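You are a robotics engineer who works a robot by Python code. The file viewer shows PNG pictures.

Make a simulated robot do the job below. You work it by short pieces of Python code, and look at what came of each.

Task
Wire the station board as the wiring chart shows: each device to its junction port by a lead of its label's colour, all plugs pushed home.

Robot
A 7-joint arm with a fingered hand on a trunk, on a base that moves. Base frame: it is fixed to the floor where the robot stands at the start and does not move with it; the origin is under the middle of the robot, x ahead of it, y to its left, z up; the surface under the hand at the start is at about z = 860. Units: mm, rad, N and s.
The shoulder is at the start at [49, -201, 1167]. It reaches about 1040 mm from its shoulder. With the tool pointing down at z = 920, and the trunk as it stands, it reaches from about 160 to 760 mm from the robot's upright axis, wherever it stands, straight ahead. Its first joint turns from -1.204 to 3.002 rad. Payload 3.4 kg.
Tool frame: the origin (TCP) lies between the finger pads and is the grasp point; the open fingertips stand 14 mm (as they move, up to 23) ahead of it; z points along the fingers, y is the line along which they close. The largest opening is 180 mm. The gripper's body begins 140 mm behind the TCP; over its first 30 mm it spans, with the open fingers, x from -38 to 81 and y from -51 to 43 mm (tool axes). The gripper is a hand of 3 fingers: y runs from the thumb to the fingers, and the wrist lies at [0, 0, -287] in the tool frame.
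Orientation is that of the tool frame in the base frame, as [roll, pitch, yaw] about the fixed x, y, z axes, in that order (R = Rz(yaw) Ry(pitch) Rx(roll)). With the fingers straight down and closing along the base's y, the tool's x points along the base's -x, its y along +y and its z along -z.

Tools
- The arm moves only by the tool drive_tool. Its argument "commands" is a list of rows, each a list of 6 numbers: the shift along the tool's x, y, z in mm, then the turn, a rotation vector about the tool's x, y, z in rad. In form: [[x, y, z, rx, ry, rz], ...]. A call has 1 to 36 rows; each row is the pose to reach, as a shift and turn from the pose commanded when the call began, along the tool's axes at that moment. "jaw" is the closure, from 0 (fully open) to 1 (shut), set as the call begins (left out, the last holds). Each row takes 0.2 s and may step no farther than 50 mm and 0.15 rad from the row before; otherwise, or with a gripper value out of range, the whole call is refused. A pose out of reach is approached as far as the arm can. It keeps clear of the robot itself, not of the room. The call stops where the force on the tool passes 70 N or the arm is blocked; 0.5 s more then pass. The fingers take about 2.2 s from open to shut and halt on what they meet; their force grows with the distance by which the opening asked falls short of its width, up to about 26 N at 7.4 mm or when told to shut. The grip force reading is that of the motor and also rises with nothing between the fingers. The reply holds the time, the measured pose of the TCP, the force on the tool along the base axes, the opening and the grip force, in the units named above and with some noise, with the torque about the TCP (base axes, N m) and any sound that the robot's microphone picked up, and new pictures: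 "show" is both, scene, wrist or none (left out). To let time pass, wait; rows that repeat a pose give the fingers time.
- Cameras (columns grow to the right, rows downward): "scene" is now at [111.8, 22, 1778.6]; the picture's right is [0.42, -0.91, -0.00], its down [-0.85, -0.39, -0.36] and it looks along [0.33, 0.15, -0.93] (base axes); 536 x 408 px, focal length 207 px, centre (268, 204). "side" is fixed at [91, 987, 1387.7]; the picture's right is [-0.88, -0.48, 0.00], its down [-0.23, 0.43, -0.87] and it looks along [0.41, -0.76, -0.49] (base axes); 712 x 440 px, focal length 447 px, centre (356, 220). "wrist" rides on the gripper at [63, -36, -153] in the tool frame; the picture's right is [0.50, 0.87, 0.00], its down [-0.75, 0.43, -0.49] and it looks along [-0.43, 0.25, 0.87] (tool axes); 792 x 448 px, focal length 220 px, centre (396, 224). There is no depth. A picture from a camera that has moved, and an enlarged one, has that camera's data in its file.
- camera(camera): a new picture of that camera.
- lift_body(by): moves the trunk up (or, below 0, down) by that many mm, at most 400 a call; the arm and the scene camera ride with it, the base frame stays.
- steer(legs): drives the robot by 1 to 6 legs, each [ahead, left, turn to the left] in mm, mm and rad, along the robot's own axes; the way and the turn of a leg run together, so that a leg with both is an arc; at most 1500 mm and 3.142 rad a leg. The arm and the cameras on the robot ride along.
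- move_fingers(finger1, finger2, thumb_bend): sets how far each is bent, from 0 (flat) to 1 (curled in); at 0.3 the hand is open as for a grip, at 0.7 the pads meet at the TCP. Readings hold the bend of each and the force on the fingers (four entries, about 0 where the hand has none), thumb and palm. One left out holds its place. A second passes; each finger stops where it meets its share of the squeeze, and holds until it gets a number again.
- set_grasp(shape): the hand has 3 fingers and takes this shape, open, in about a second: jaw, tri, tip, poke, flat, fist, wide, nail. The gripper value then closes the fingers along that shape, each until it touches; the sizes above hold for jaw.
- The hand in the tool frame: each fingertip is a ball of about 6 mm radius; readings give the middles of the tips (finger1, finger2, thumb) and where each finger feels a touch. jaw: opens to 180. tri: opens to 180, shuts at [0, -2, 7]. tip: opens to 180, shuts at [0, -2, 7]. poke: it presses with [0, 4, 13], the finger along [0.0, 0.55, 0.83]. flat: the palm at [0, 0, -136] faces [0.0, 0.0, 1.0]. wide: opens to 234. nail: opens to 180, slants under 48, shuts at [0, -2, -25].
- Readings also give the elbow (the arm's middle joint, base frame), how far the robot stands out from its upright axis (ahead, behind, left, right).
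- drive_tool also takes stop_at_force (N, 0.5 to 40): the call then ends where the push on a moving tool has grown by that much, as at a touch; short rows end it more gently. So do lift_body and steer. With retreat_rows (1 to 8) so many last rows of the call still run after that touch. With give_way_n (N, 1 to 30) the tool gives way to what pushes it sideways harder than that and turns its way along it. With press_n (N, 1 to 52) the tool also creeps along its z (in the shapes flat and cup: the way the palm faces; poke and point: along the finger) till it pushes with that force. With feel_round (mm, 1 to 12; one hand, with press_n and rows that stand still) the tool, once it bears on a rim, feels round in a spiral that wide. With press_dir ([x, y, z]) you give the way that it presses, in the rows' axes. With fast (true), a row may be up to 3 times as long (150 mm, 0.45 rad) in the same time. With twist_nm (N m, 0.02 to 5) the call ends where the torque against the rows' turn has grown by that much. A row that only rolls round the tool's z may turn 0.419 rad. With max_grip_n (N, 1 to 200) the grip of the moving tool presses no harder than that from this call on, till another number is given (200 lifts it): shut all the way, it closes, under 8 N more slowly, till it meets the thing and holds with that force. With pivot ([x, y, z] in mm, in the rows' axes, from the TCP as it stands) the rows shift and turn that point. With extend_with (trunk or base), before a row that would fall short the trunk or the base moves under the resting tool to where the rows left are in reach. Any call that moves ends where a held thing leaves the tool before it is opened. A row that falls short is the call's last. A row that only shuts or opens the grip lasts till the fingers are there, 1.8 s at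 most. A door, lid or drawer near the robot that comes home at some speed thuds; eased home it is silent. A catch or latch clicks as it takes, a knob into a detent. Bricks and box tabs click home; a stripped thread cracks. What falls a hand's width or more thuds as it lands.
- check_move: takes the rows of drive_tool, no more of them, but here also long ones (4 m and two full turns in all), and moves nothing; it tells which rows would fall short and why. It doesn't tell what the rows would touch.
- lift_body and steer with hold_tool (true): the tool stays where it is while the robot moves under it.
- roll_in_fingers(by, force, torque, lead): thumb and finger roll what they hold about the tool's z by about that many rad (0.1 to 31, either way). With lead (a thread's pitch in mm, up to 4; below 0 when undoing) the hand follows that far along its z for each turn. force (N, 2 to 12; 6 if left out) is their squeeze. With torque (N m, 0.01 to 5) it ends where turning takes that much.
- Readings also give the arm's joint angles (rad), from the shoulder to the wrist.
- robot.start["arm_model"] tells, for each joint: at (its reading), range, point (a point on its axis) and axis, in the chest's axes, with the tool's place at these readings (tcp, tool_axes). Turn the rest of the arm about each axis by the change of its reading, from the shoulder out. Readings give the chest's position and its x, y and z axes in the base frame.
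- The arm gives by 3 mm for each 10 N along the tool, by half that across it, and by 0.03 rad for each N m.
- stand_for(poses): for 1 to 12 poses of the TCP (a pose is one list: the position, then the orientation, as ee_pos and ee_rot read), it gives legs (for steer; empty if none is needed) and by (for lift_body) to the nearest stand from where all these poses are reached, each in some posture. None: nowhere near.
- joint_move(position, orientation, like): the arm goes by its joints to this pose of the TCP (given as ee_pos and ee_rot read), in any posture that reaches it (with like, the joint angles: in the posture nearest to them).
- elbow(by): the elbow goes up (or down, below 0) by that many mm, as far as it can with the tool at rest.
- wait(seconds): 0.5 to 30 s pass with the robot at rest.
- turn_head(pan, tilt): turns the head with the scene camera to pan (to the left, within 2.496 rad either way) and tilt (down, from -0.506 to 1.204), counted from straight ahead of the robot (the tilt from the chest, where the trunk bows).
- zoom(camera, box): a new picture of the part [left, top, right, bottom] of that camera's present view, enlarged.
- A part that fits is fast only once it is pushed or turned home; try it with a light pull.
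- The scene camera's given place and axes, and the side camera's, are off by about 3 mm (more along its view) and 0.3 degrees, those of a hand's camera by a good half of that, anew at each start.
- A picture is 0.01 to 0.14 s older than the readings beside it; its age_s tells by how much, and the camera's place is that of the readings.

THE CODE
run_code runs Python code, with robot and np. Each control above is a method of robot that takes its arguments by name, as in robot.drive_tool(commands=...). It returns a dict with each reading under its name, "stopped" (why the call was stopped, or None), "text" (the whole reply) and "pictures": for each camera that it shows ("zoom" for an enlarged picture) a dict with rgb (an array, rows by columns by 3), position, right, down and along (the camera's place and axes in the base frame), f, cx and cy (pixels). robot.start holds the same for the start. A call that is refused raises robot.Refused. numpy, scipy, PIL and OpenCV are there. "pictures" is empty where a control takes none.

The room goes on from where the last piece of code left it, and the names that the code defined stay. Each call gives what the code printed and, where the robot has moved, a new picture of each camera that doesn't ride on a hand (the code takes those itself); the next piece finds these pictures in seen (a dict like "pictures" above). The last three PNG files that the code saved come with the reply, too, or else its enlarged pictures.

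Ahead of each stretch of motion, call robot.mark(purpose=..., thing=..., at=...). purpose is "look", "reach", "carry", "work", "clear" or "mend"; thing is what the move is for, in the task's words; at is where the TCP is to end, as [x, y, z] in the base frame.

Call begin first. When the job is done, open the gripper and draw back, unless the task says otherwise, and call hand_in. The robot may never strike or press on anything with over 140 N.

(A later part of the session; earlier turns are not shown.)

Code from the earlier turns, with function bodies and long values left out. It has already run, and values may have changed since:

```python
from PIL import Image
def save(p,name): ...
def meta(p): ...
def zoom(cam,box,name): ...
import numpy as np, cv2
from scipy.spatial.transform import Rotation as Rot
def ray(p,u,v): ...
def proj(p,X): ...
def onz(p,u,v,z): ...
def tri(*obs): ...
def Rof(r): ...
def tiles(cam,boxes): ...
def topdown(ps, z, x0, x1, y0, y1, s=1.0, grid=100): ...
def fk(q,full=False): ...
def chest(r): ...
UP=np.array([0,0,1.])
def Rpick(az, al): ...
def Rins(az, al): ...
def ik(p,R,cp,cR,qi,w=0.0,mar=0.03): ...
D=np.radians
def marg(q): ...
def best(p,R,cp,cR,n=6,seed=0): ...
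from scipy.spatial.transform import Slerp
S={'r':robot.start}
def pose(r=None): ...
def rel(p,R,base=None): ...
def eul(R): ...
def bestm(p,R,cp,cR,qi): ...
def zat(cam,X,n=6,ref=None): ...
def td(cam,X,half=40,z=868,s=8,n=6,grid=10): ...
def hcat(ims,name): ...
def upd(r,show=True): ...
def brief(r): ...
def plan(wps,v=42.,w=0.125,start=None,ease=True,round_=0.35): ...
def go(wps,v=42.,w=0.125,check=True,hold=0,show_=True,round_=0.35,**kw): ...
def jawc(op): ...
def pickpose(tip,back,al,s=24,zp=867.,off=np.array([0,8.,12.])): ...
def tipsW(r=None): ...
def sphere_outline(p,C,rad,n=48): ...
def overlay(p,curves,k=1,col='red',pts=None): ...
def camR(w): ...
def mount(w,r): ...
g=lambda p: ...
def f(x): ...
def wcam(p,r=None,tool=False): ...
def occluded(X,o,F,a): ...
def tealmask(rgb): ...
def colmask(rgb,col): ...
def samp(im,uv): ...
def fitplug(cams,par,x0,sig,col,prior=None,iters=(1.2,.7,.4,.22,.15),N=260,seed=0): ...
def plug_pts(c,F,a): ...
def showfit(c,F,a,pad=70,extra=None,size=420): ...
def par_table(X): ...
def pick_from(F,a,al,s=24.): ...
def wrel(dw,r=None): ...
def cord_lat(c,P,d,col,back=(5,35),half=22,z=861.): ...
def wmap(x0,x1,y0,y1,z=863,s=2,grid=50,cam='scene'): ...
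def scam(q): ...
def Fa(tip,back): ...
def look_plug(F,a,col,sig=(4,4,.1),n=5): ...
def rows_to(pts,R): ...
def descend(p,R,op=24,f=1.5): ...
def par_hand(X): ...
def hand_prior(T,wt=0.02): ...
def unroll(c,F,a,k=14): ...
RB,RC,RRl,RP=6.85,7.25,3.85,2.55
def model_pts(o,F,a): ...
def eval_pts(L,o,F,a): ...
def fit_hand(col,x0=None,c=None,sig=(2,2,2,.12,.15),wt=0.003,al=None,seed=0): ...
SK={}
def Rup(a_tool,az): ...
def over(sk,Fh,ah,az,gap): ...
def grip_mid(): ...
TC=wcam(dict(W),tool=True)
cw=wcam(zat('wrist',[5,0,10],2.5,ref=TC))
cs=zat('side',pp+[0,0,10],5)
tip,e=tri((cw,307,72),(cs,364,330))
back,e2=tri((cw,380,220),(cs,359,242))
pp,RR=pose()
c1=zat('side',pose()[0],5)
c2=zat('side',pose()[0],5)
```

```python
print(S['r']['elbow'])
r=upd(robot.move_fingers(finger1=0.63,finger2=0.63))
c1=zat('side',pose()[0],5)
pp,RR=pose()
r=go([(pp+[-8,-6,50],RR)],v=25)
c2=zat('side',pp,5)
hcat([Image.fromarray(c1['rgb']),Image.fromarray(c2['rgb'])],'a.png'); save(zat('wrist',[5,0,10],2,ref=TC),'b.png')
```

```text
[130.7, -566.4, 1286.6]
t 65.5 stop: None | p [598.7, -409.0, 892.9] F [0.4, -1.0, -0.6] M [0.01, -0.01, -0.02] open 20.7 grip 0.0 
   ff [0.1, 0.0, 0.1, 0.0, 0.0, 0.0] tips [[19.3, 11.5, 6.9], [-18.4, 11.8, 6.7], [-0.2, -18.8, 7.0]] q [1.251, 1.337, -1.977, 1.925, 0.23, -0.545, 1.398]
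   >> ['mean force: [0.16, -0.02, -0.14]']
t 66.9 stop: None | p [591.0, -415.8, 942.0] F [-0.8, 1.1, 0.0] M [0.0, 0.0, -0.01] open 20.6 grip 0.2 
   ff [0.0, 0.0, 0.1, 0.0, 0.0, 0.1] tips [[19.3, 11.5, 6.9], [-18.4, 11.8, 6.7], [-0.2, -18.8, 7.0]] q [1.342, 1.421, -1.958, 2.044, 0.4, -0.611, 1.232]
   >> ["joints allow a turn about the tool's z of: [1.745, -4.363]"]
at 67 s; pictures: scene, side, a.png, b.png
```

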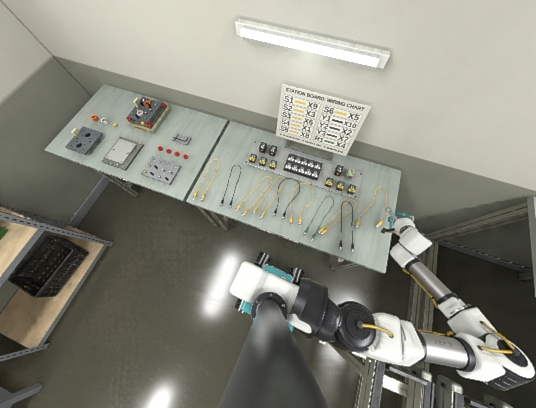

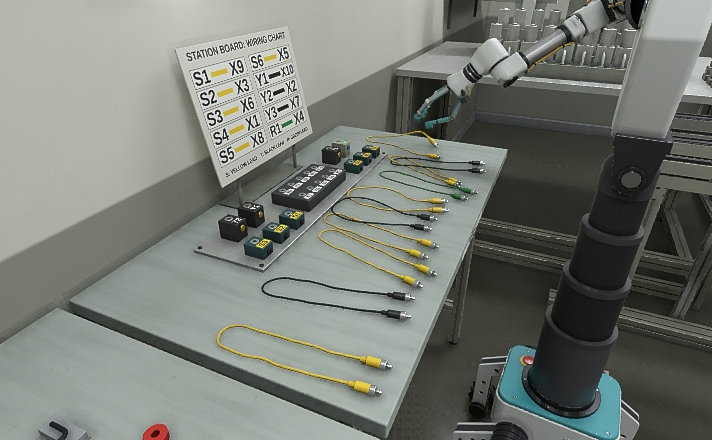

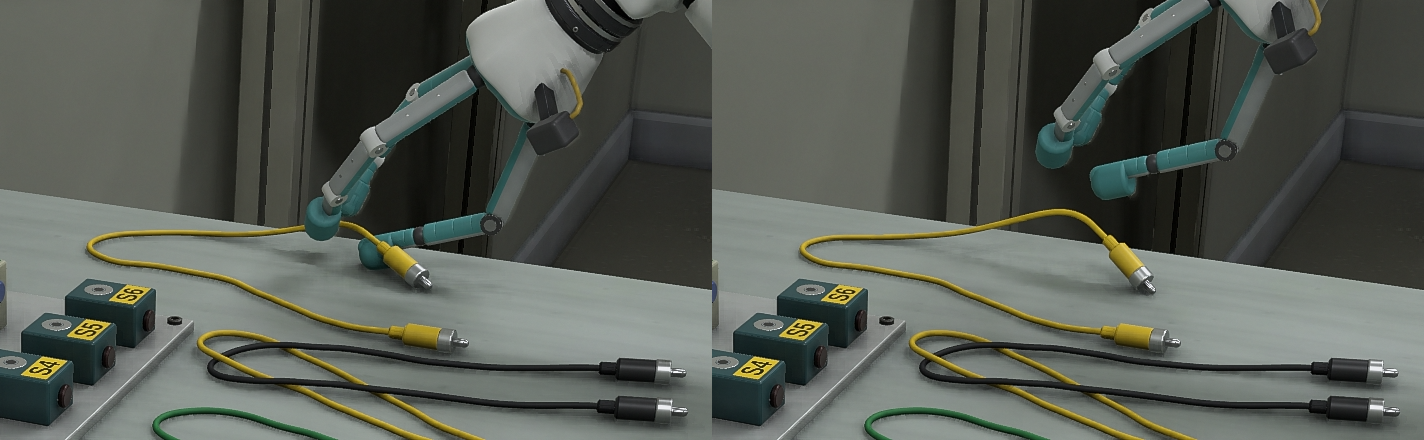

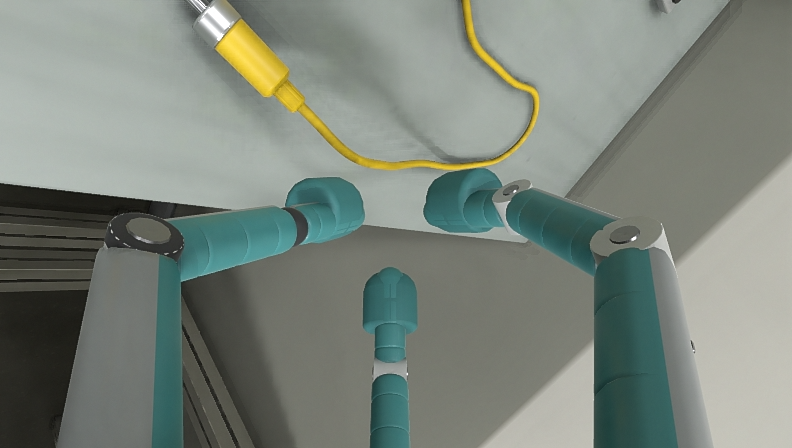

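```python
def par_world(X):
    a=np.stack([-np.cos(X[:,3])*np.cos(X[:,4]),-np.sin(X[:,3])*np.cos(X[:,4]),np.sin(X[:,4])],1); return X[:,:3]-16*a,a
pp,RR=pose()
cw=wcam(zat('wrist',RR.T@(np.array([565,-385,878])-pp),3,ref=TC)); cs=zat('side',[565,-385,878],6)
save(cw,'b.png'); save(cs,'c.png')
```

```text
at 68 s; pictures: b.png, c.png
```

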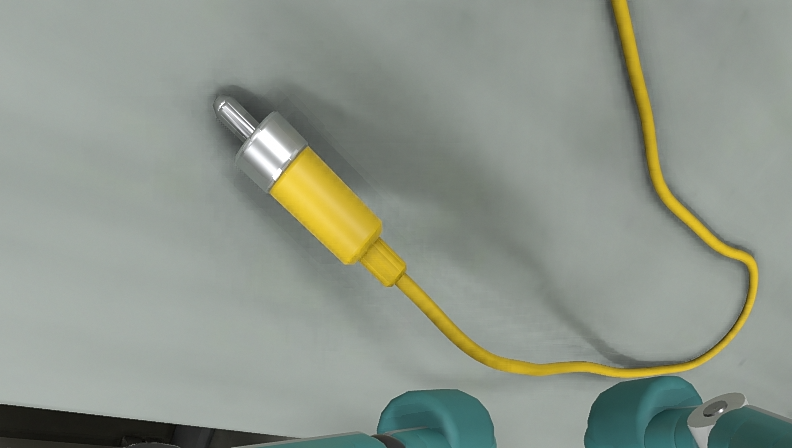

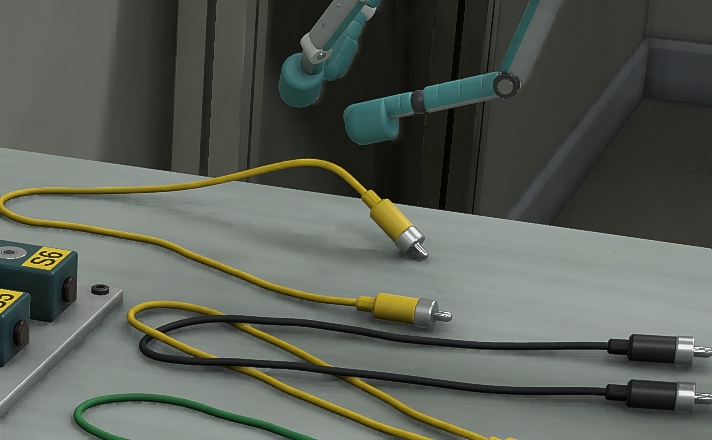

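```python
tip,e=tri((cw,217,99),(cs,427,257)); back,e2=tri((cw,399,279),(cs,367,194)); a=(back-tip)/np.linalg.norm(back-tip); print(tip,e,back,e2,np.linalg.norm(tip-back),a)
x0=[*((tip+back)/2),np.arctan2(-a[1],-a[0]),np.arcsin(a[2])]
x,F,a,sc=fitplug([cw],par_world,x0,[1,1,1,.04,.04],'y',prior=lambda X,F,a:.02*((F-7*a)[:,2]-861.6)**2); print(x[:3],np.degrees(x[3:]),sc,F-9.5*a)
hcat([showfit(cw,F,a),showfit(cs,F,a)],'a.png')
for uv,uv2 in [((490,362),(322,161)),((580,368),(255,176))]: print(tri((cw,*uv),(cs,*uv2)))
def Rpen(a,al):
    d=-a; n=UP-(UP@d)*d; n/=np.linalg.norm(n); z=np.cos(al)*d-np.sin(al)*n; y=-np.sin(al)*d-np.cos(al)*n
    return np.stack([np.cross(y,z),y,z],1)
R=Rpen(a,D(15)); p=F+25*a-R@np.array([0,0,7.5]); print(p,R[:,2],p-287*R[:,2])
print(robot.check_move(commands=[rel(p+[0,0,80],R),rel(p,R)])['text'])
```

```text
[ 522.06 -382.38  864.14] [0.86, 0.86] [ 563.48 -394.22  890.13] [0.61, 0.61] 50.30937898435178 [ 0.82 -0.24  0.52]
[ 544.51 -388.55  875.17] [164.04  36.25] 0.6131737607982063 [ 524.73 -382.89  860.09]
(array([ 593.92, -401.7 ,  902.18]), [0.46, 0.46])
(array([ 633.27, -393.98,  893.84]), [5.28, 5.28])
[ 556.   -391.83  886.34] [-0.6   0.17 -0.78] [ 728.72 -441.24 1110.16]
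would fall short: row 2 (row 2: joint 6 at its end (1 is at the shoulder); short by 72.0 mm and 0.017 rad; the last pose is in reach with the trunk moved by -100.0 mm; with extend_with the robot looks for a place from which the rows are in reach)
fingertips at the last pose, as now bent (base frame): [[565.0, -374.0, 874.0], [555.0, -410.0, 874.0], [538.0, -386.0, 892.0]]
at 68 s; pictures: scene, side, a.png
```

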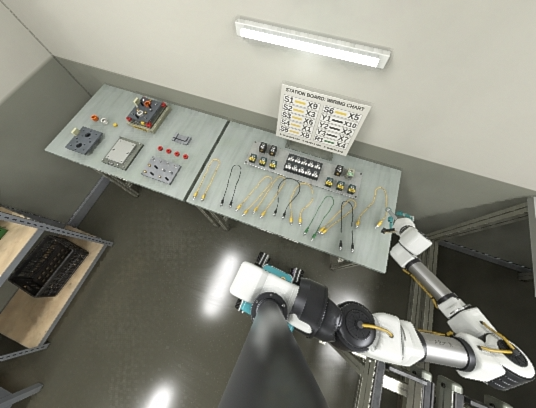

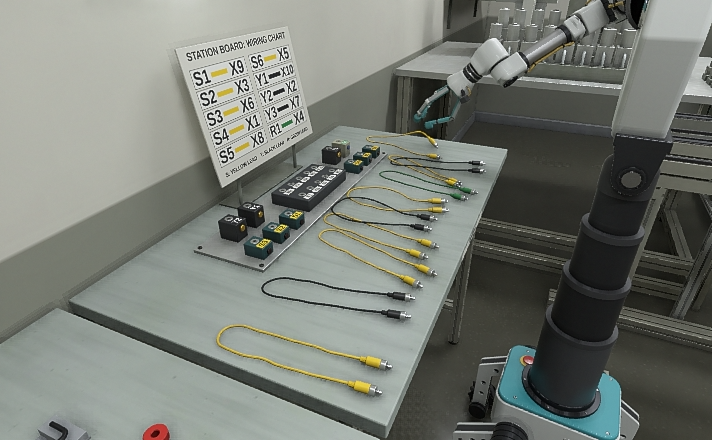

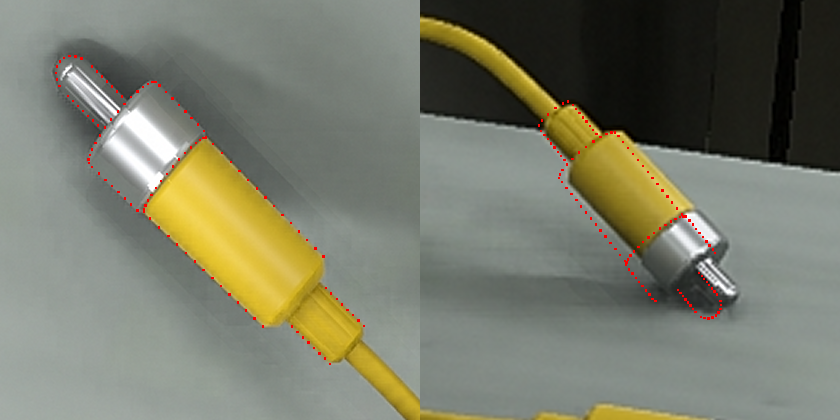

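```python
for al in (22,27,32):
    R=Rpen(a,D(al)); p=F+25*a-R@np.array([0,0,7.5])
    pl=plan([(pose()[0]+[-15,10,25],pose()[1]),(p-55*R[:,2]+[0,0,15],R),(p-25*R[:,2],R),(p,R)])
    print(al,robot.check_move(commands=[rel(*q) for q in pl])['text'])
```

```text
22 every row is in reach
fingertips at the last pose, as now bent (base frame): [[566.0, -374.0, 875.0], [556.0, -410.0, 875.0], [536.0, -386.0, 891.0]]
27 every row is in reach
fingertips at the last pose, as now bent (base frame): [[566.0, -375.0, 876.0], [556.0, -410.0, 876.0], [535.0, -385.0, 889.0]]
32 every row is in reach
fingertips at the last pose, as now bent (base frame): [[567.0, -375.0, 877.0], [557.0, -410.0, 877.0], [535.0, -385.0, 888.0]]
at 68 s; pictures: scene, side
```

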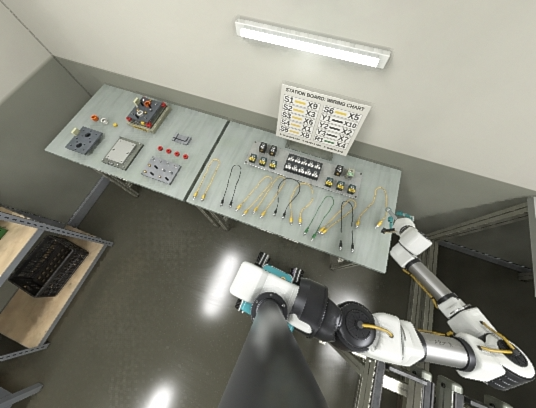

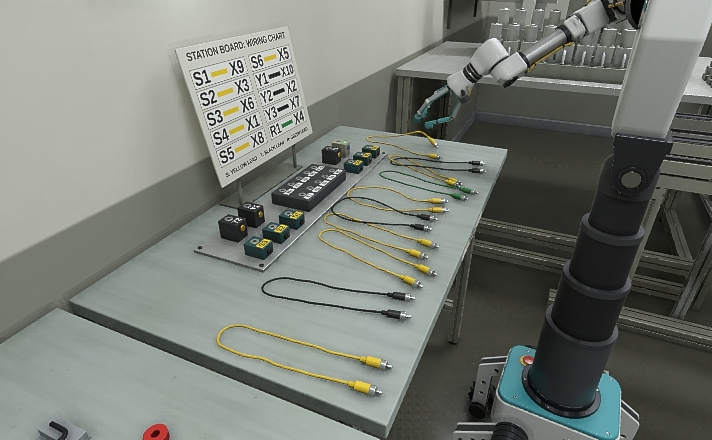

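```python
R=Rpen(a,D(22)); p=F+23*a-R@np.array([0,0,7.5])
robot.mark(purpose='reach',thing='yellow lead, plug for S6',at=[float(v) for v in p])
pp,RR=pose()
r=go([(pp+[-15,10,15],Slerp([0,1],Rot.from_matrix([RR,R]))(.3).as_matrix()),(p-55*R[:,2]+[0,0,10],R),(p-22*R[:,2]+R@[3,-3,0],R)],jaw=jawc(34),v=40,w=.13)
pp,RR=pose(); cw=wcam(zat('wrist',RR.T@(F+16*a-pp),5,ref=TC))
x,F,a,sc=fitplug([cw],par_world,x,[2,2,2,.06,.06],'y',prior=lambda X,F,a:.01*((F-7*a)[:,2]-861.8)**2); print(x[:3],np.degrees(x[3:]),sc,F-9.5*a)
hcat([showfit(cw,F,a,pad=200),showfit(zat('side',F,6),F,a,pad=200)],'a.png')
```

```text
t 71.6 stop: None | p [563.9, -390.0, 907.0] F [0.3, 0.7, -0.2] M [-0.03, -0.01, -0.01] open 34.7 grip 0.1 
   ff [0.1, 0.1, 0.1, 0.0, 0.0, 0.1] tips [[20.4, 12.1, 7.1], [-20.3, 12.1, 8.2], [-0.1, -23.3, 7.4]] q [1.438, 0.562, -1.868, 0.724, 1.991, -1.74, 0.405]
   >> ["joints allow a turn about the tool's z of: [2.793, -3.316]"]
[ 546.62 -388.98  877.15] [174.38  43.48] 0.5703090582522188 [ 528.21 -387.17  859.61]
at 72 s; pictures: scene, side, a.png
```

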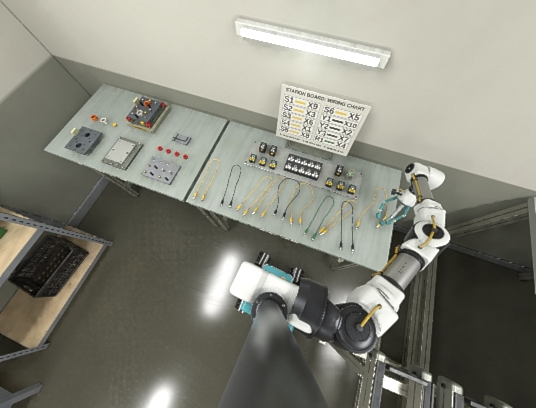

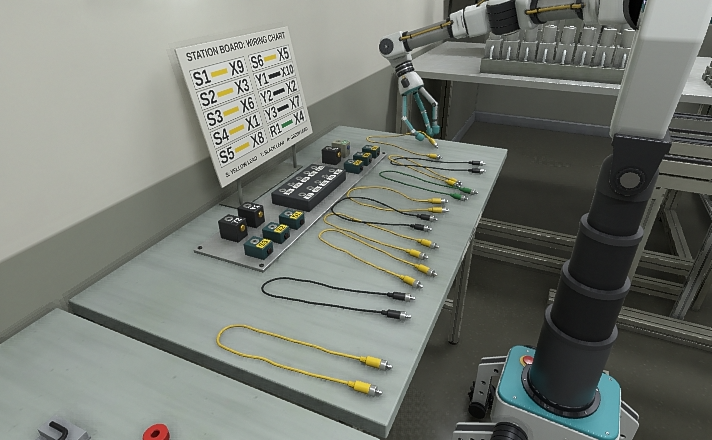

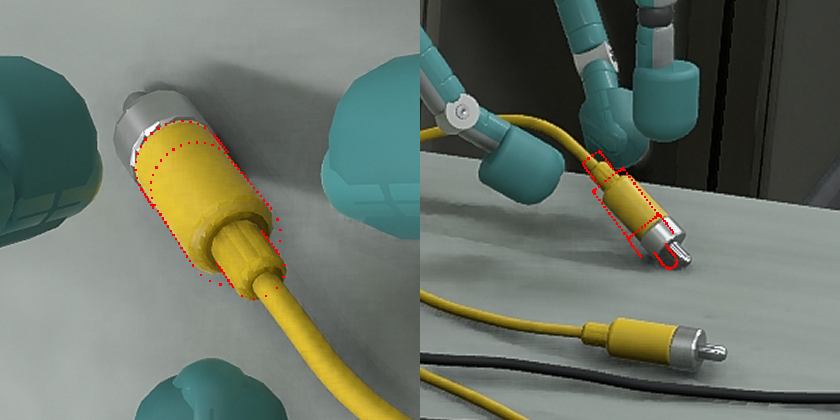

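```python
LI=np.array([(s,rr,th,1) for s,rr in[(11,RB),(15,RB),(20,RB),(25,RB),(29,RB),(38,RRl)] for th in(-1,0,1)]); LC=np.array([(s,RC,th,1) for s in(2.5,5.5) for th in(-1,-.5,0,.5,1)])
def fitplug(cams,par,x0,sig,col,prior=None,iters=(1.2,.7,.4,.22,.15),N=200,seed=0):
    rg=np.random.default_rng(seed); x=np.array(x0,float); C=np.diag(np.array(sig,float)**2)
    pre=[(c,np.sqrt(c['rgb'].astype(np.float32)),(~tealmask(c['rgb'])).astype(np.float32),colmask(c['rgb'],col).astype(np.float32)) for c in cams]
    for bl in iters:
        F,a=par(x[None]); st=[]
        for c,im,ok,cm in pre:
            k=c['f']/((F[0]-c['position'])@c['along']); sg=max(bl*k,.8)
            okb=cv2.GaussianBlur(ok,(0,0),sg)+1e-3; g=cv2.GaussianBlur(im*ok[...,None],(0,0),sg)/okb[...,None]
            gx=np.gradient(g,axis=1)*sg; gy=np.gradient(g,axis=0)*sg
            st.append((c,(gx*gx).sum(2)*ok,(gx*gy).sum(2)*ok,(gy*gy).sum(2)*ok,1-ok,cv2.GaussianBlur(cm*ok+.5*(1-ok),(0,0),sg*.5),model_pts(c['position'],F[0],a[0])))
        for it in range(4):
            Xs=rg.multivariate_normal(x,C,N); Xs[0]=x; F,a=par(Xs); sc=np.zeros(N)
            for c,xx,xy,yy,oc,cm,L in st:
                X,Tn=eval_pts(L,c['position'],F,a); uv=proj(c,X); t=proj(c,X+.2*Tn)-uv; t/=np.linalg.norm(t,axis=-1,keepdims=True)+1e-9
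                nx,ny=-t[...,1],t[...,0]; e=np.sqrt(np.maximum(samp(xx,uv)*nx*nx+2*samp(xy,uv)*nx*ny+samp(yy,uv)*ny*ny,0))
                sc+=(e/(e+.8)+.3*samp(oc,uv)).mean(1)
                wv=.3 if bl>.5 else .1
                sc+=wv*samp(cm,proj(c,eval_pts(LI,c['position'],F,a)[0])).mean(1)-.6*wv*samp(cm,proj(c,eval_pts(LC,c['position'],F,a)[0])).mean(1)
            if prior is not None: sc-=prior(Xs,F,a)
            i=np.argsort(-sc)[:N//8]; dlt=Xs[i]-x; x=Xs[i].mean(0); C=.75*np.cov(Xs[i].T)+.25*dlt.T@dlt/len(i)+.12*C
    F,a=par(x[None]); return x,F[0],a[0],float(sc.max())
x,F,a,sc=fitplug([cw],par_world,[544,-388.5,876,D(164),D(35)],[2,2,2,.05,.05],'y',prior=lambda X,F,a:.01*((F-7*a)[:,2]-861.8)**2); print(x[:3],np.degrees(x[3:]),sc,F-9.5*a)
hcat([showfit(cw,F,a,pad=120)],'a.png')
```

```text
[ 542.29 -387.74  874.43] [165.86  33.29] 0.6139948809190005 [ 521.62 -382.53  860.43]
at 72 s; pictures: a.png
```

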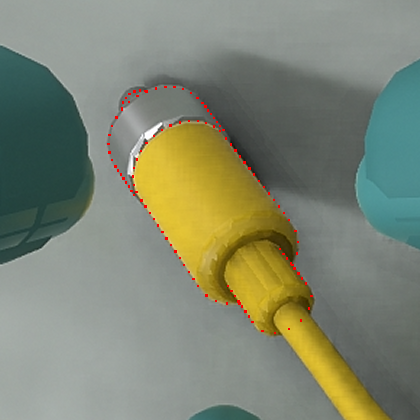

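```python
R=Rpen(a,D(24)); p=F+23*a-R@np.array([0,-0.5,7.5])
r=go([(p,R)],v=9,jaw=jawc(28)); print(tipsW())
r=upd(robot.drive_tool(commands=[[0,0,0,0,0,0]],jaw=1.0,max_grip_n=12)); print(r['bend'])
c1=zat('wrist',[0,0,10],6,ref=TC)
robot.mark(purpose='carry',thing='yellow lead, plug for S6',at=[683.,-192.,925.])
r=go([(p+[0,5,45],R)],v=20); print(r['bend'])
c2=zat('wrist',[0,0,10],6,ref=TC)
hcat([Image.fromarray(c1['rgb']),Image.fromarray(c2['rgb'])],'a.png'); save(zat('side',pose()[0],6),'b.png')
```

```text
t 73.0 stop: None | p [551.5, -390.4, 883.2] F [-0.6, -0.3, -0.7] M [-0.05, -0.01, -0.03] open 29.9 grip 0.1 
   ff [0.0, 0.0, 0.0, 0.0, 0.0, 0.0] tips [[17.8, 10.2, 7.0], [-18.0, 9.9, 6.9], [-0.1, -20.6, 7.2]] q [1.393, 0.548, -1.861, 0.705, 1.976, -1.735, 0.374]
   >> ["joints allow a turn about the tool's z of: [2.793, -3.316]"]
[[ 560.53 -374.35  871.77]
 [ 551.46 -408.98  872.05]
 [ 530.93 -385.23  888.33]]
t 75.1 stop: None | p [551.6, -390.5, 883.6] F [0.1, 0.2, 0.9] M [0.01, -0.01, 0.02] open 4.5 grip 10.3 
   ff [6.3, 5.7, 0.0, 0.0, 0.0, 0.0] tips [[7.5, 3.7, 6.7], [-8.4, 3.1, 6.6], [0.0, -0.9, 5.2]] q [1.395, 0.548, -1.861, 0.703, 1.976, -1.735, 0.374]
   >> ['mean force: [0.02, 0.19, 0.12]', 'touch: [[6.4, 4.6, 11.2], [-6.3, 4.9, 11.4], -]', "joints allow a turn about the tool's z of: [2.793, -3.316]"]
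[0.69, 0.69, 0.72]
t 76.1 stop: stopped in row 2: the held thing left the tool; the commanded pose is now the measured one | p [551.1, -390.2, 886.3] F [0.7, 0.6, 0.6] M [0.0, 0.01, -0.02] open 3.5 grip 12.4 
   ff [0.1, 0.0, 0.0, 0.0, 0.0, 0.0] tips [[7.1, 4.1, 6.1], [-6.4, 2.0, 5.9], [-0.6, -0.2, 4.9]] q [1.396, 0.555, -1.85, 0.716, 1.969, -1.742, 0.38]
   >> ["joints allow a turn about the tool's z of: [2.793, -3.316]", 'stopped in row 2: the held thing left the tool; the commanded pose is now the measured one']
[0.7, 0.7, 0.73]
at 77 s; pictures: scene, side, a.png, b.png
```

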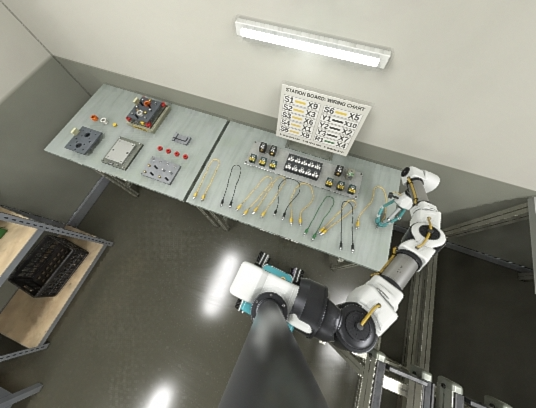

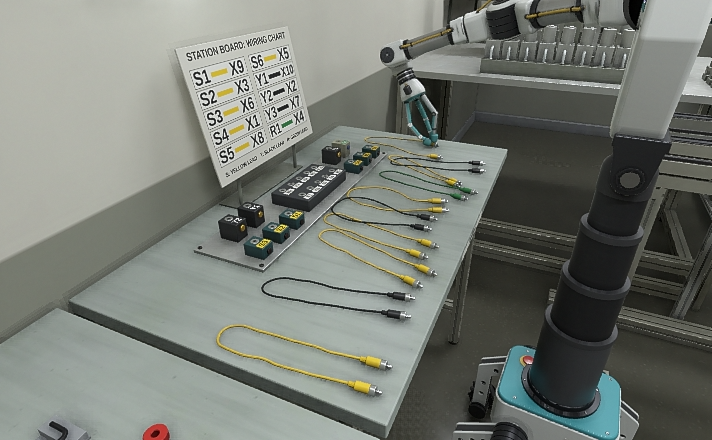

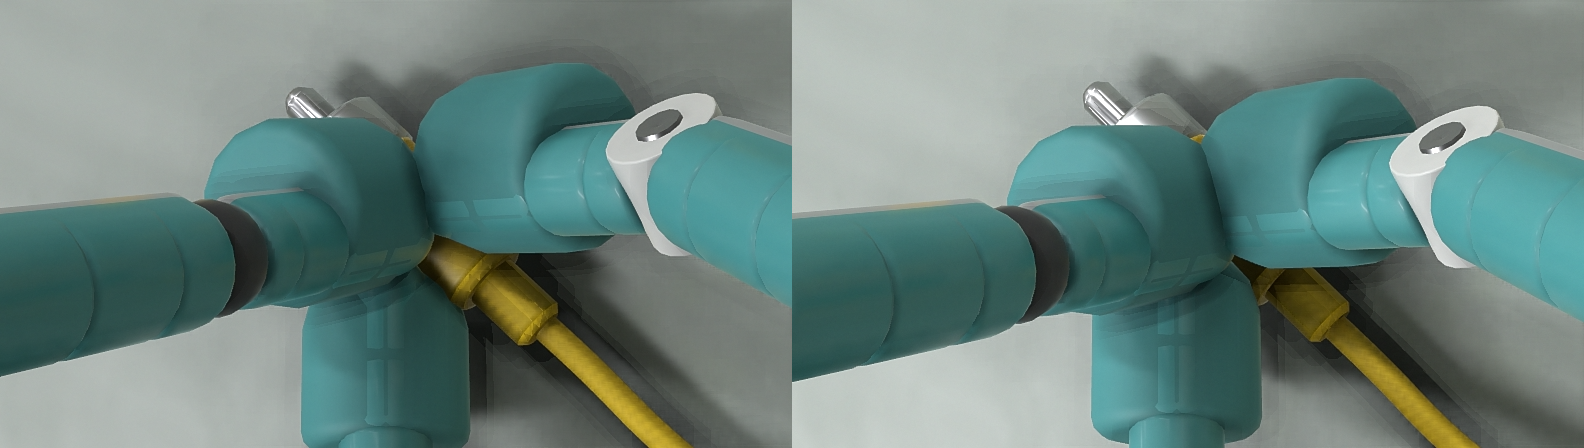

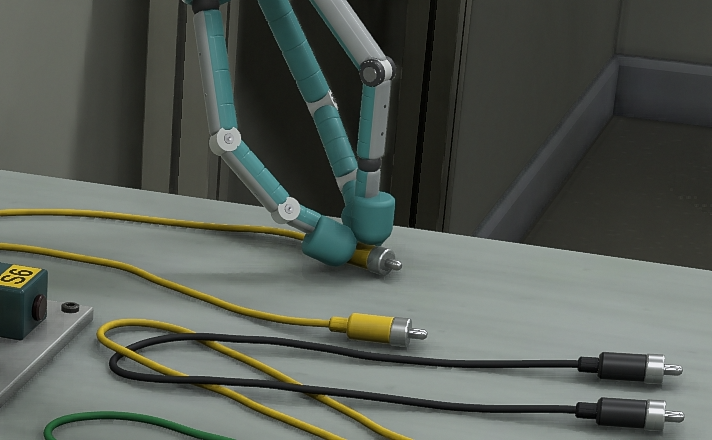

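```python
zoom('side',[380,200,712,440],'a'); zoom('scene',[200,210,400,340],'b')
wmap(150,450,-500,700,z=0,s=1,grid=100,cam='side').save('c.png')
```

```text
at 77 s; pictures: a.png, b.png, c.png
```

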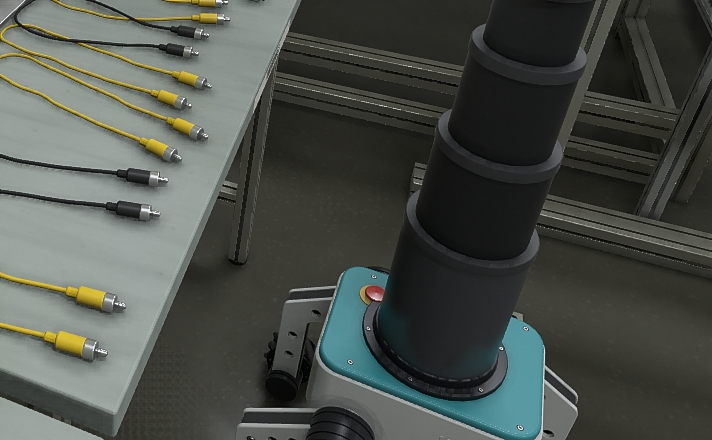

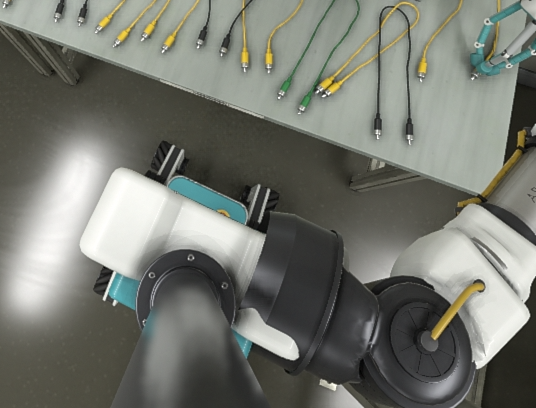

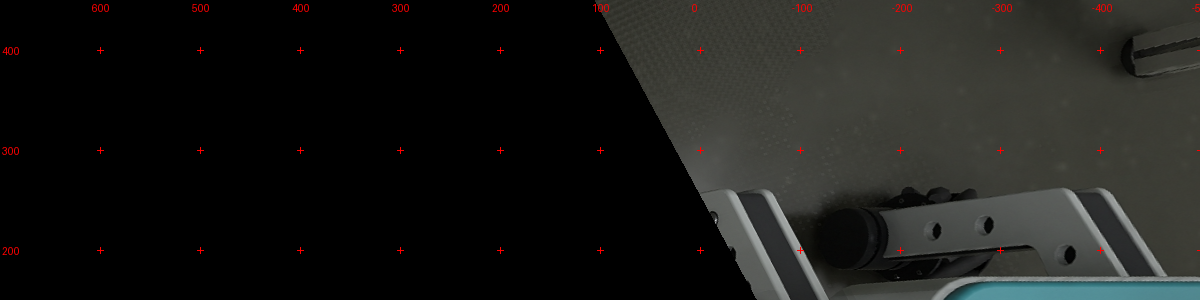

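```python
pp,RR=pose()
robot.mark(purpose='mend',thing='yellow lead, plug for S6',at=[548.,-390.,879.])
r=go([(pp+RR@np.array([5,-8,-22.]),RR)],v=20,jaw=jawc(34))
r=upd(robot.steer(legs=[[70,0,0]],hold_tool=True)); print(r['robot x, y, heading'])
pp,RR=pose(); cw=wcam(zat('wrist',RR.T@(np.array([540,-388,868])-pp),5,ref=TC))
def lying_prior(X,F,a): return .02*(F[:,2]-866.3)**2+2*np.minimum(X[:,4]+.03,0)**2*100
x,F,a,sc=fitplug([cw],par_world,[540,-388,867,D(166),D(3)],[4,4,1,.1,.06],'y',prior=lying_prior); print(x[:3],np.degrees(x[3:]),sc)
hcat([showfit(cw,F,a,pad=160),showfit(zat('side',F,6),F,a,pad=200)],'a.png')
```

```text
t 78.5 stop: None | p [557.5, -386.3, 908.5] F [0.9, -0.2, -0.4] M [0.03, -0.02, -0.01] open 33.6 grip 0.0 
   ff [0.0, 0.1, 0.0, 0.0, 0.0, 0.0] tips [[20.8, 12.2, 7.4], [-20.0, 10.1, 8.6], [0.4, -24.4, 6.7]] q [1.429, 0.564, -1.838, 0.745, 1.967, -1.77, 0.407]
   >> ["joints allow a turn about the tool's z of: [2.793, -3.316]"]
t 80.5 stop: None | p [555.6, -384.8, 908.7] F [0.3, 0.6, -0.5] M [0.0, -0.02, -0.01] open 33.6 grip 0.1 
   ff [0.0, 0.1, 0.1, 0.1, 0.0, 0.1] tips [[20.8, 12.2, 7.4], [-20.0, 10.1, 8.6], [0.4, -24.4, 6.7]] q [1.503, 0.84, -1.894, 1.274, 1.979, -1.653, 0.632]
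[68.9, 0.7, 0.002]
[ 540.03 -390.05  866.51] [152.69   1.05] 0.6393527950364998
at 81 s; pictures: scene, side, a.png
```

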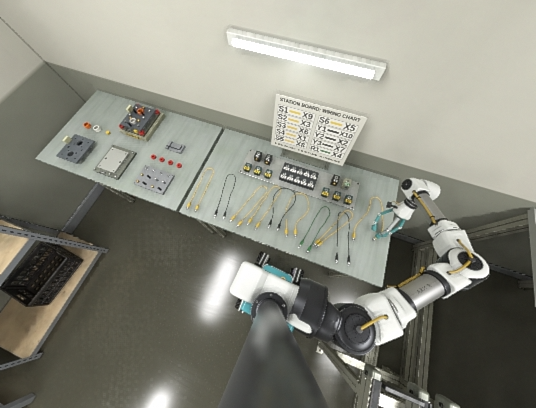

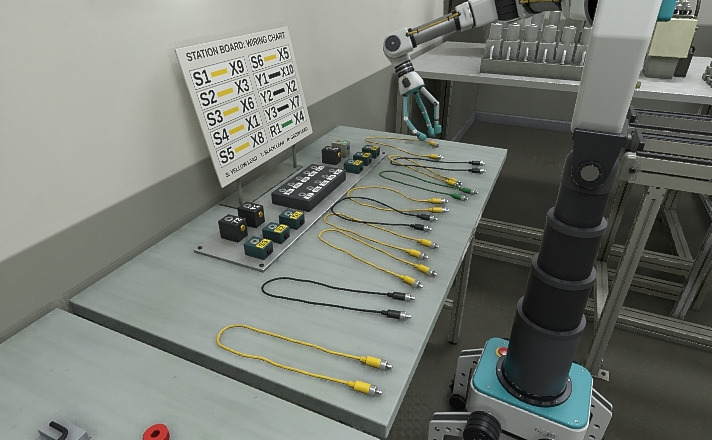

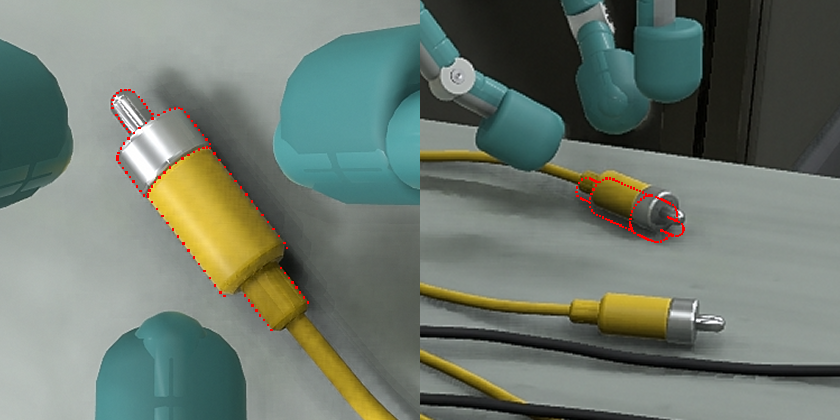

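```python
AL=D(42); OFF=np.array([0,7.2,7.3])
def pick_from(F,a,al,s=24.,z=867.6):
    R=Rpick(np.arctan2(-a[1],-a[0]),al); P=F+s*a; P[2]=z; return P-R@OFF,R
p,R=pick_from(F,a,AL)
r=go([(p+R@np.array([0,-7,-9.]),R),(p,R)],v=10,w=.08,jaw=jawc(25),max_grip_n=8); print(p,tipsW())
cw=wcam(zat('wrist',[0,5,10],5,ref=TC))
x,F,a,sc=fitplug([cw],par_world,x,[1,1,1,.03,.03],'y',prior=lying_prior); pp,RR=pose(); print('pinch pt in tool',RR.T@(F+24*a-pp),RR.T@a)
hcat([showfit(cw,F,a,pad=160)],'a.png')
```

```text
t 82.6 stop: None | p [550.7, -396.1, 878.5] F [-0.6, 0.4, 1.9] M [0.01, -0.01, -0.02] open 24.8 grip 0.1 
   ff [1.2, 1.1, 0.0, 0.0, 0.0, 0.0] tips [[16.4, 7.6, 8.1], [-16.9, 7.7, 7.4], [0.4, -19.2, 6.6]] q [1.236, 0.463, -1.676, 0.319, 1.979, -1.993, 0.326]
   >> ['touch: [[14.7, 10.5, 14.0], [-14.7, 11.1, 13.8], -]', "joints allow a turn about the tool's z of: [2.618, -3.316]"]
[ 547.67 -394.    877.84] [[ 557.37 -381.04  867.5 ]
 [ 542.73 -410.96  867.76]
 [ 535.05 -387.69  888.33]]
pinch pt in tool [-0.53  5.61 11.27] [ 0.01  0.66 -0.75]
at 83 s; pictures: scene, side, a.png
```

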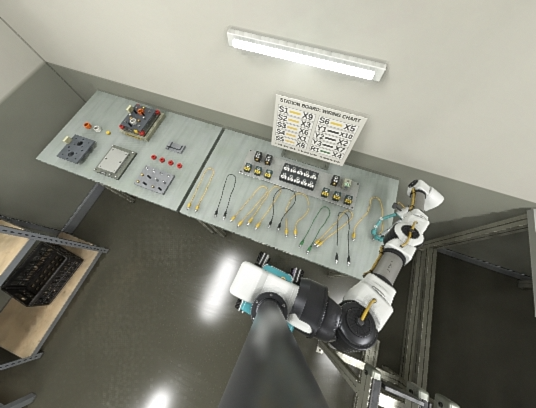

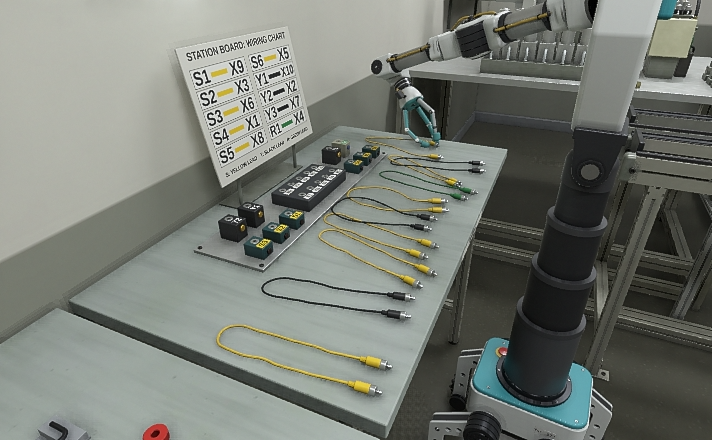

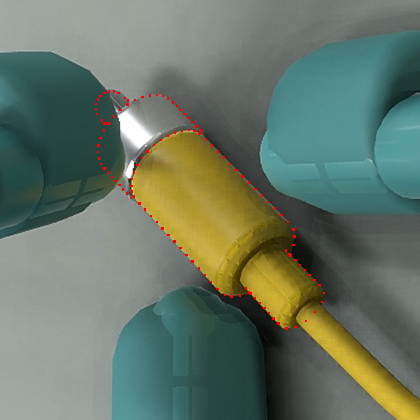

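```python
r=upd(robot.drive_tool(commands=[wrel(-4.5*a+UP*2.0)])); print(tipsW())
if max(r['finger forces'][:2])<0.5:
    r=upd(robot.move_fingers(finger1=0.69,finger2=0.69)); print(r['bend'],tipsW())
    save(zat('wrist',[0,0,10],6,ref=TC),'a.png')
```

```text
t 83.5 stop: None | p [545.5, -393.5, 879.3] F [-0.4, -1.1, 2.4] M [-0.04, 0.01, 0.04] open 24.9 grip 0.1 
   ff [0.8, 1.7, 0.0, 0.0, 0.1, 0.0] tips [[16.0, 9.9, 6.9], [-16.2, 9.8, 7.6], [0.4, -19.2, 6.6]] q [1.3, 0.572, -1.848, 0.564, 2.155, -1.908, 0.429]
   >> ['touch: [[13.7, 14.5, 15.5], [-14.1, 13.1, 15.7], -]', "joints allow a turn about the tool's z of: [2.793, -3.491]"]
[[ 554.12 -379.92  867.35]
 [ 539.02 -408.36  866.92]
 [ 529.82 -385.1   889.1 ]]
at 83 s; pictures: scene, side
```

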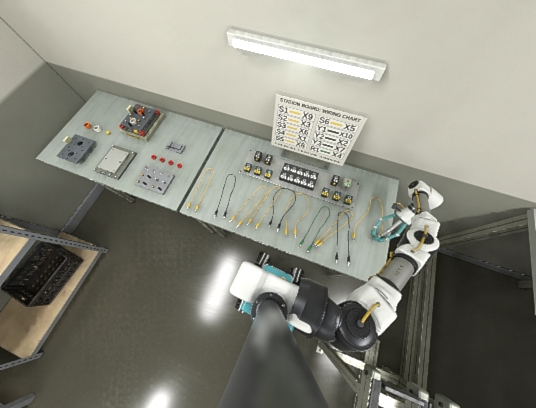

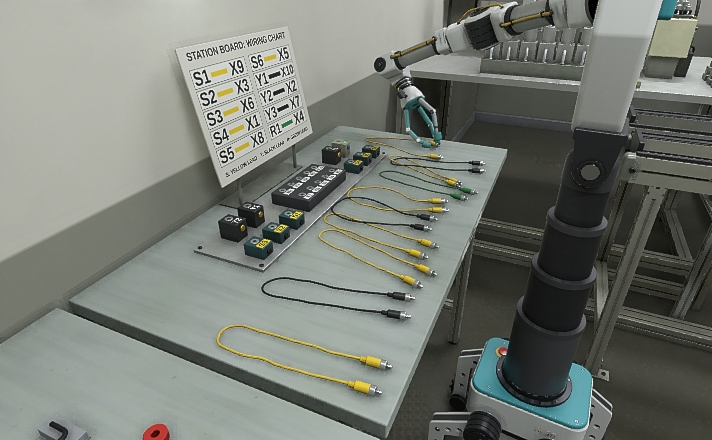

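```python
r=upd(robot.drive_tool(commands=[wrel(UP*1.6)])); print(tipsW())
if max(r['finger forces'][:2])<0.6:
    r=upd(robot.move_fingers(finger1=0.69,finger2=0.69)); print(r['bend'],tipsW())
    save(zat('wrist',[0,0,10],6,ref=TC),'a.png')
```

```text
t 84.9 stop: None | p [545.4, -394.6, 881.7] F [1.2, -0.3, 0.4] M [0.01, 0.02, -0.01] open 25.4 grip 0.0 
   ff [0.0, 0.0, 0.0, 0.0, 0.0, 0.1] tips [[17.8, 10.0, 6.9], [-16.4, 9.1, 7.4], [0.4, -19.2, 6.6]] q [1.309, 0.585, -1.85, 0.59, 2.161, -1.902, 0.443]
   >> ["joints allow a turn about the tool's z of: [2.793, -3.491]"]
[[ 554.92 -379.46  869.67]
 [ 538.51 -409.48  869.97]
 [ 529.74 -386.17  891.5 ]]
t 86.2 stop: None | p [545.3, -394.5, 882.2] F [-0.4, 0.0, 1.9] M [-0.02, -0.01, 0.0] open 9.7 grip 3.5 
   ff [3.7, 3.8, 0.1, 0.1, 0.0, 0.0] tips [[9.0, 4.5, 7.4], [-9.6, 5.1, 7.6], [0.4, -19.2, 6.6]] q [1.309, 0.585, -1.85, 0.59, 2.161, -1.904, 0.443]
   >> ['mean force: [-0.23, -0.1, 0.24]', 'touch: [[5.4, 7.4, 10.8], [-7.9, 7.8, 10.2], -]']
[0.68, 0.68, 0.64] [[ 547.2  -385.36  873.91]
 [ 538.97 -402.04  873.31]
 [ 529.64 -386.07  892.  ]]
at 86 s; pictures: scene, side, a.png
```

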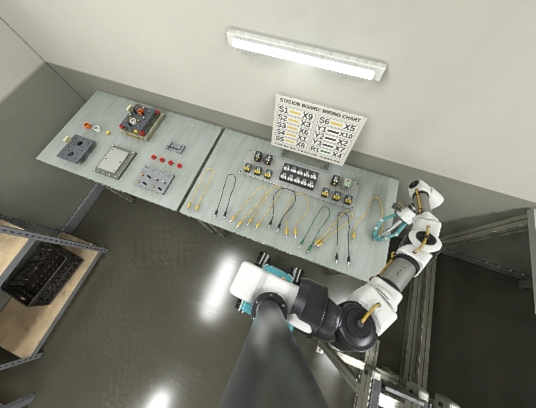

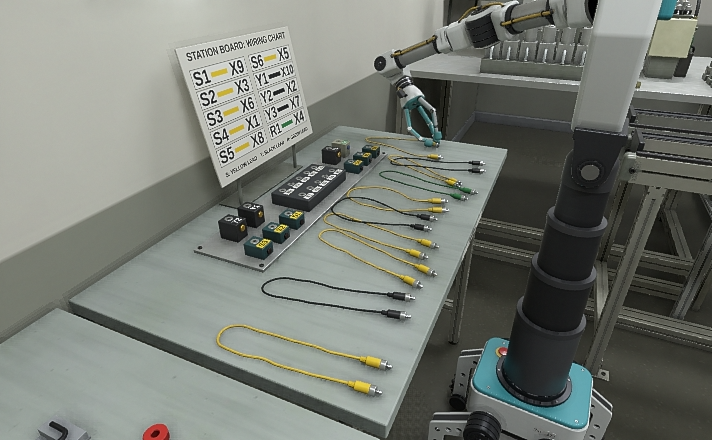

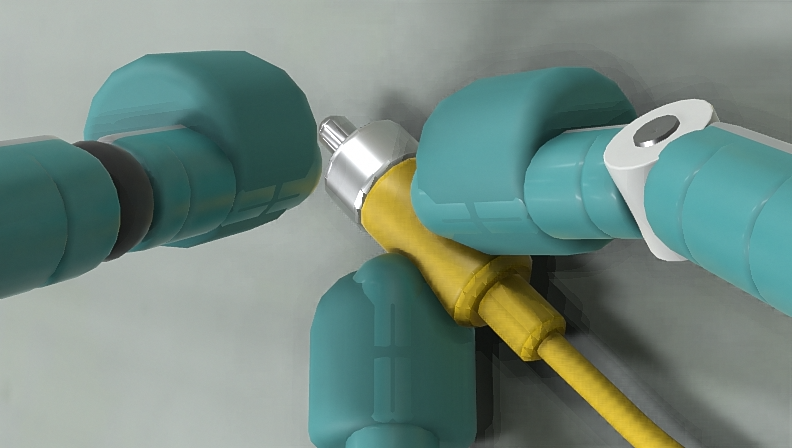

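```python
robot.mark(purpose='carry',thing='yellow lead, plug for S6',at=[683.,-192.,925.])
r=upd(robot.drive_tool(commands=[wrel([0,0,5]),wrel([-2,2,16]),wrel([-5,6,30])])); print(r['bend'])
xh,Fh,ah,c=fit_hand('y'); hcat([showfit(c,Fh,ah,pad=160),Image.fromarray(zat('side',pose()[0],6)['rgb'])],'a.png')
```

```text
t 88.3 stop: None | p [539.3, -388.9, 912.1] F [0.6, -0.2, -1.3] M [0.02, 0.02, 0.0] open 11.4 grip 3.7 
   ff [4.0, 3.8, 0.0, 0.0, 0.1, 0.1] tips [[8.7, 6.0, 8.3], [-8.7, 6.5, 7.8], [0.4, -19.2, 6.6]] q [1.384, 0.698, -1.855, 0.824, 2.187, -1.88, 0.565]
   >> ['touch: [[6.3, 9.6, 11.4], [-5.5, 8.0, 10.7], -]', "joints allow a turn about the tool's z of: [2.618, -3.491]"]
[0.68, 0.68, 0.64]
hand fit [ 0.4  12.06  8.87] yaw/al [-0.67 39.84] s_pinch 20.2 off 1.10 sc 0.58 tip [ 0.01 -9.41 34.59]
at 88 s; pictures: scene, side, a.png
```

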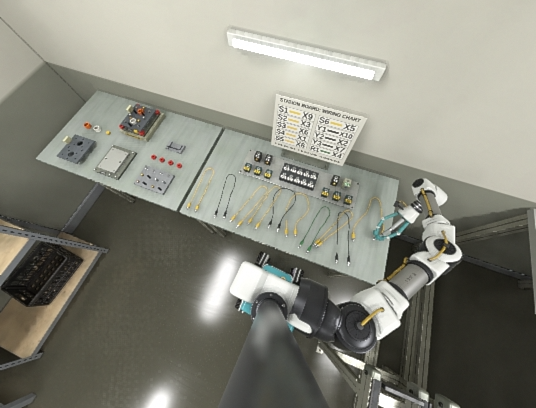

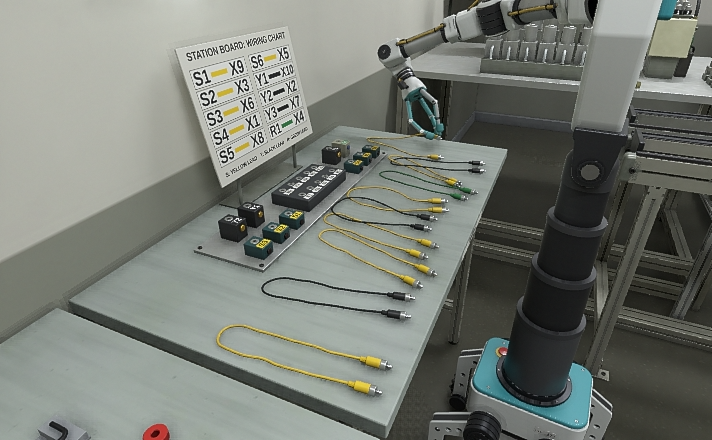

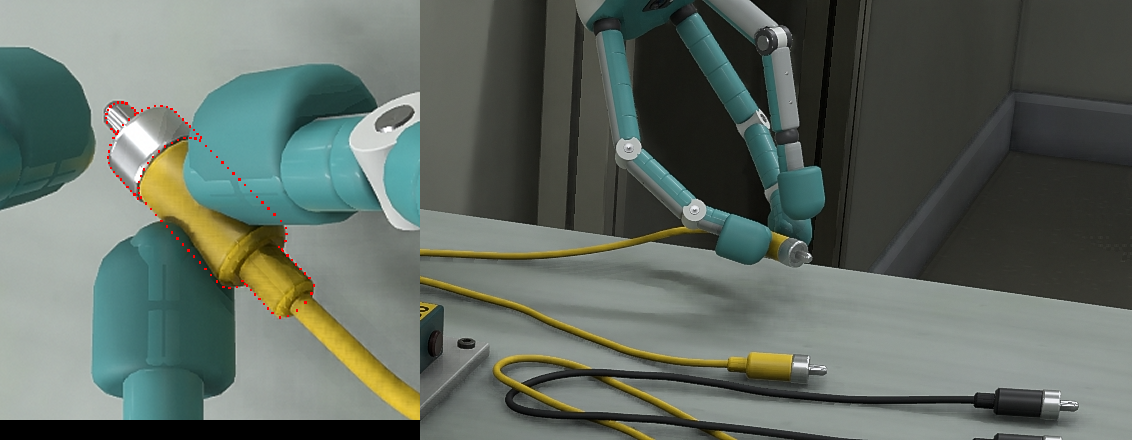

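```python
r=upd(robot.wait(seconds=2.0))
xh,Fh,ah,c=fit_hand('y',x0=xh,sig=(1,1,1,.04,.04)); hcat([showfit(c,Fh,ah,pad=160)],'a.png')
```

```text
t 90.3 stop: None | p [539.3, -388.8, 912.0] F [0.3, 0.8, 0.5] M [-0.03, 0.02, -0.02] open 11.4 grip 4.1 
   ff [4.0, 3.7, 0.1, 0.1, 0.0, 0.0] tips [[8.7, 6.0, 8.3], [-8.7, 6.5, 7.8], [0.4, -19.2, 6.6]] q [1.384, 0.696, -1.855, 0.824, 2.185, -1.88, 0.565]
   >> ['mean force: [0.11, 0.19, -0.07]', 'touch: [[6.6, 9.5, 12.1], [-5.8, 7.3, 10.3], -]']
hand fit [ 0.64 11.8   8.39] yaw/al [-1.23 37.77] s_pinch 19.7 off 0.98 sc 0.57 tip [-0.08 -8.71 34.87]
at 90 s; pictures: scene, side, a.png
```

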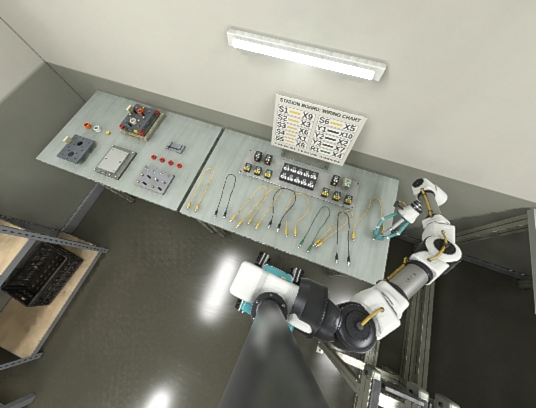

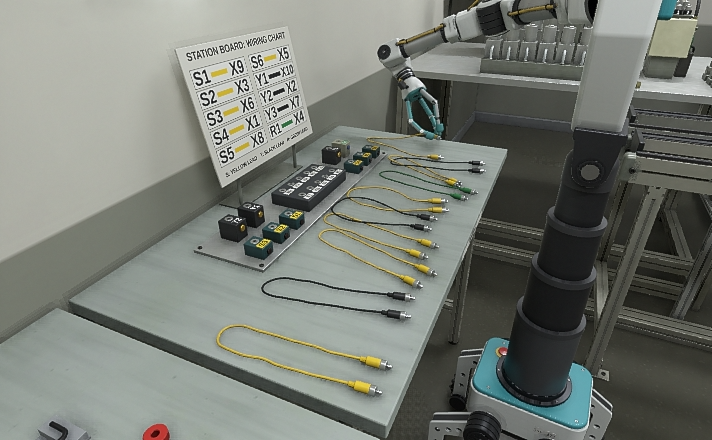

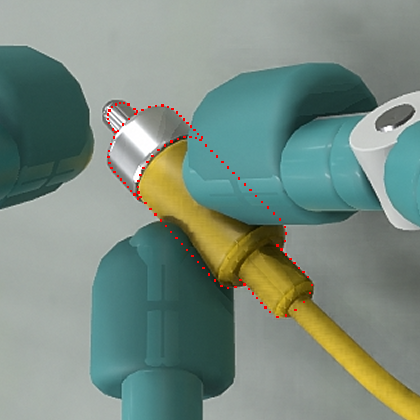

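```python
SK['S6']=np.array([686,-195,896.])
r=upd(robot.move_fingers(thumb_bend=0.685))
xh=np.array([0.5,12,8.7,D(-1),D(39)]); Fh,ah=[v[0] for v in par_hand(xh[None])]
p,R=over(SK['S6'],Fh,ah,D(184),14)
pp,RR=pose(); Rm=Slerp([0,1],Rot.from_matrix([RR,R]))([.45,.9]).as_matrix()
r=go([(pp+(p-pp)*.3+[0,0,50],Rm[0]),(p+[-15,-25,28],Rm[1]),(p,R)],v=30,w=.11)
save(zat('wrist',Fh-10*ah,3,ref=TC),'a.png'); save(zat('side',p,4),'b.png')
```

```text
t 91.1 stop: None | p [539.3, -388.8, 912.0] F [0.3, 0.7, 0.0] M [0.02, 0.0, 0.0] open 4.9 grip 3.6 
   ff [4.1, 3.8, 0.0, 0.1, 0.0, 0.0] tips [[8.7, 6.0, 8.3], [-8.7, 6.5, 7.8], [-0.4, -11.6, 7.1]] q [1.384, 0.696, -1.855, 0.824, 2.185, -1.88, 0.565]
   >> ['mean force: [-0.24, -0.16, -0.32]', 'touch: [[5.8, 9.4, 12.6], [-6.4, 8.3, 10.4], -]']
t 93.8 stop: stopped in row 12: the held thing left the tool; the commanded pose is now the measured one | p [612.0, -288.5, 969.2] F [-0.1, -0.3, -0.8] M [0.04, -0.01, 0.04] open 3.5 grip 0.1 
   ff [0.0, 0.1, 0.1, 0.0, 0.0, 0.0] tips [[4.7, 6.1, 6.1], [-5.1, 6.5, 7.0], [-0.4, -11.6, 7.1]] q [1.662, 1.1, -1.916, 2.051, 1.412, -1.171, 1.119]
   >> ["joints allow a turn about the tool's z of: [1.92, -4.014]", 'stopped in row 12: the held thing left the tool; the commanded pose is now the measured one']
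at 94 s; pictures: scene, side, a.png, b.png
```

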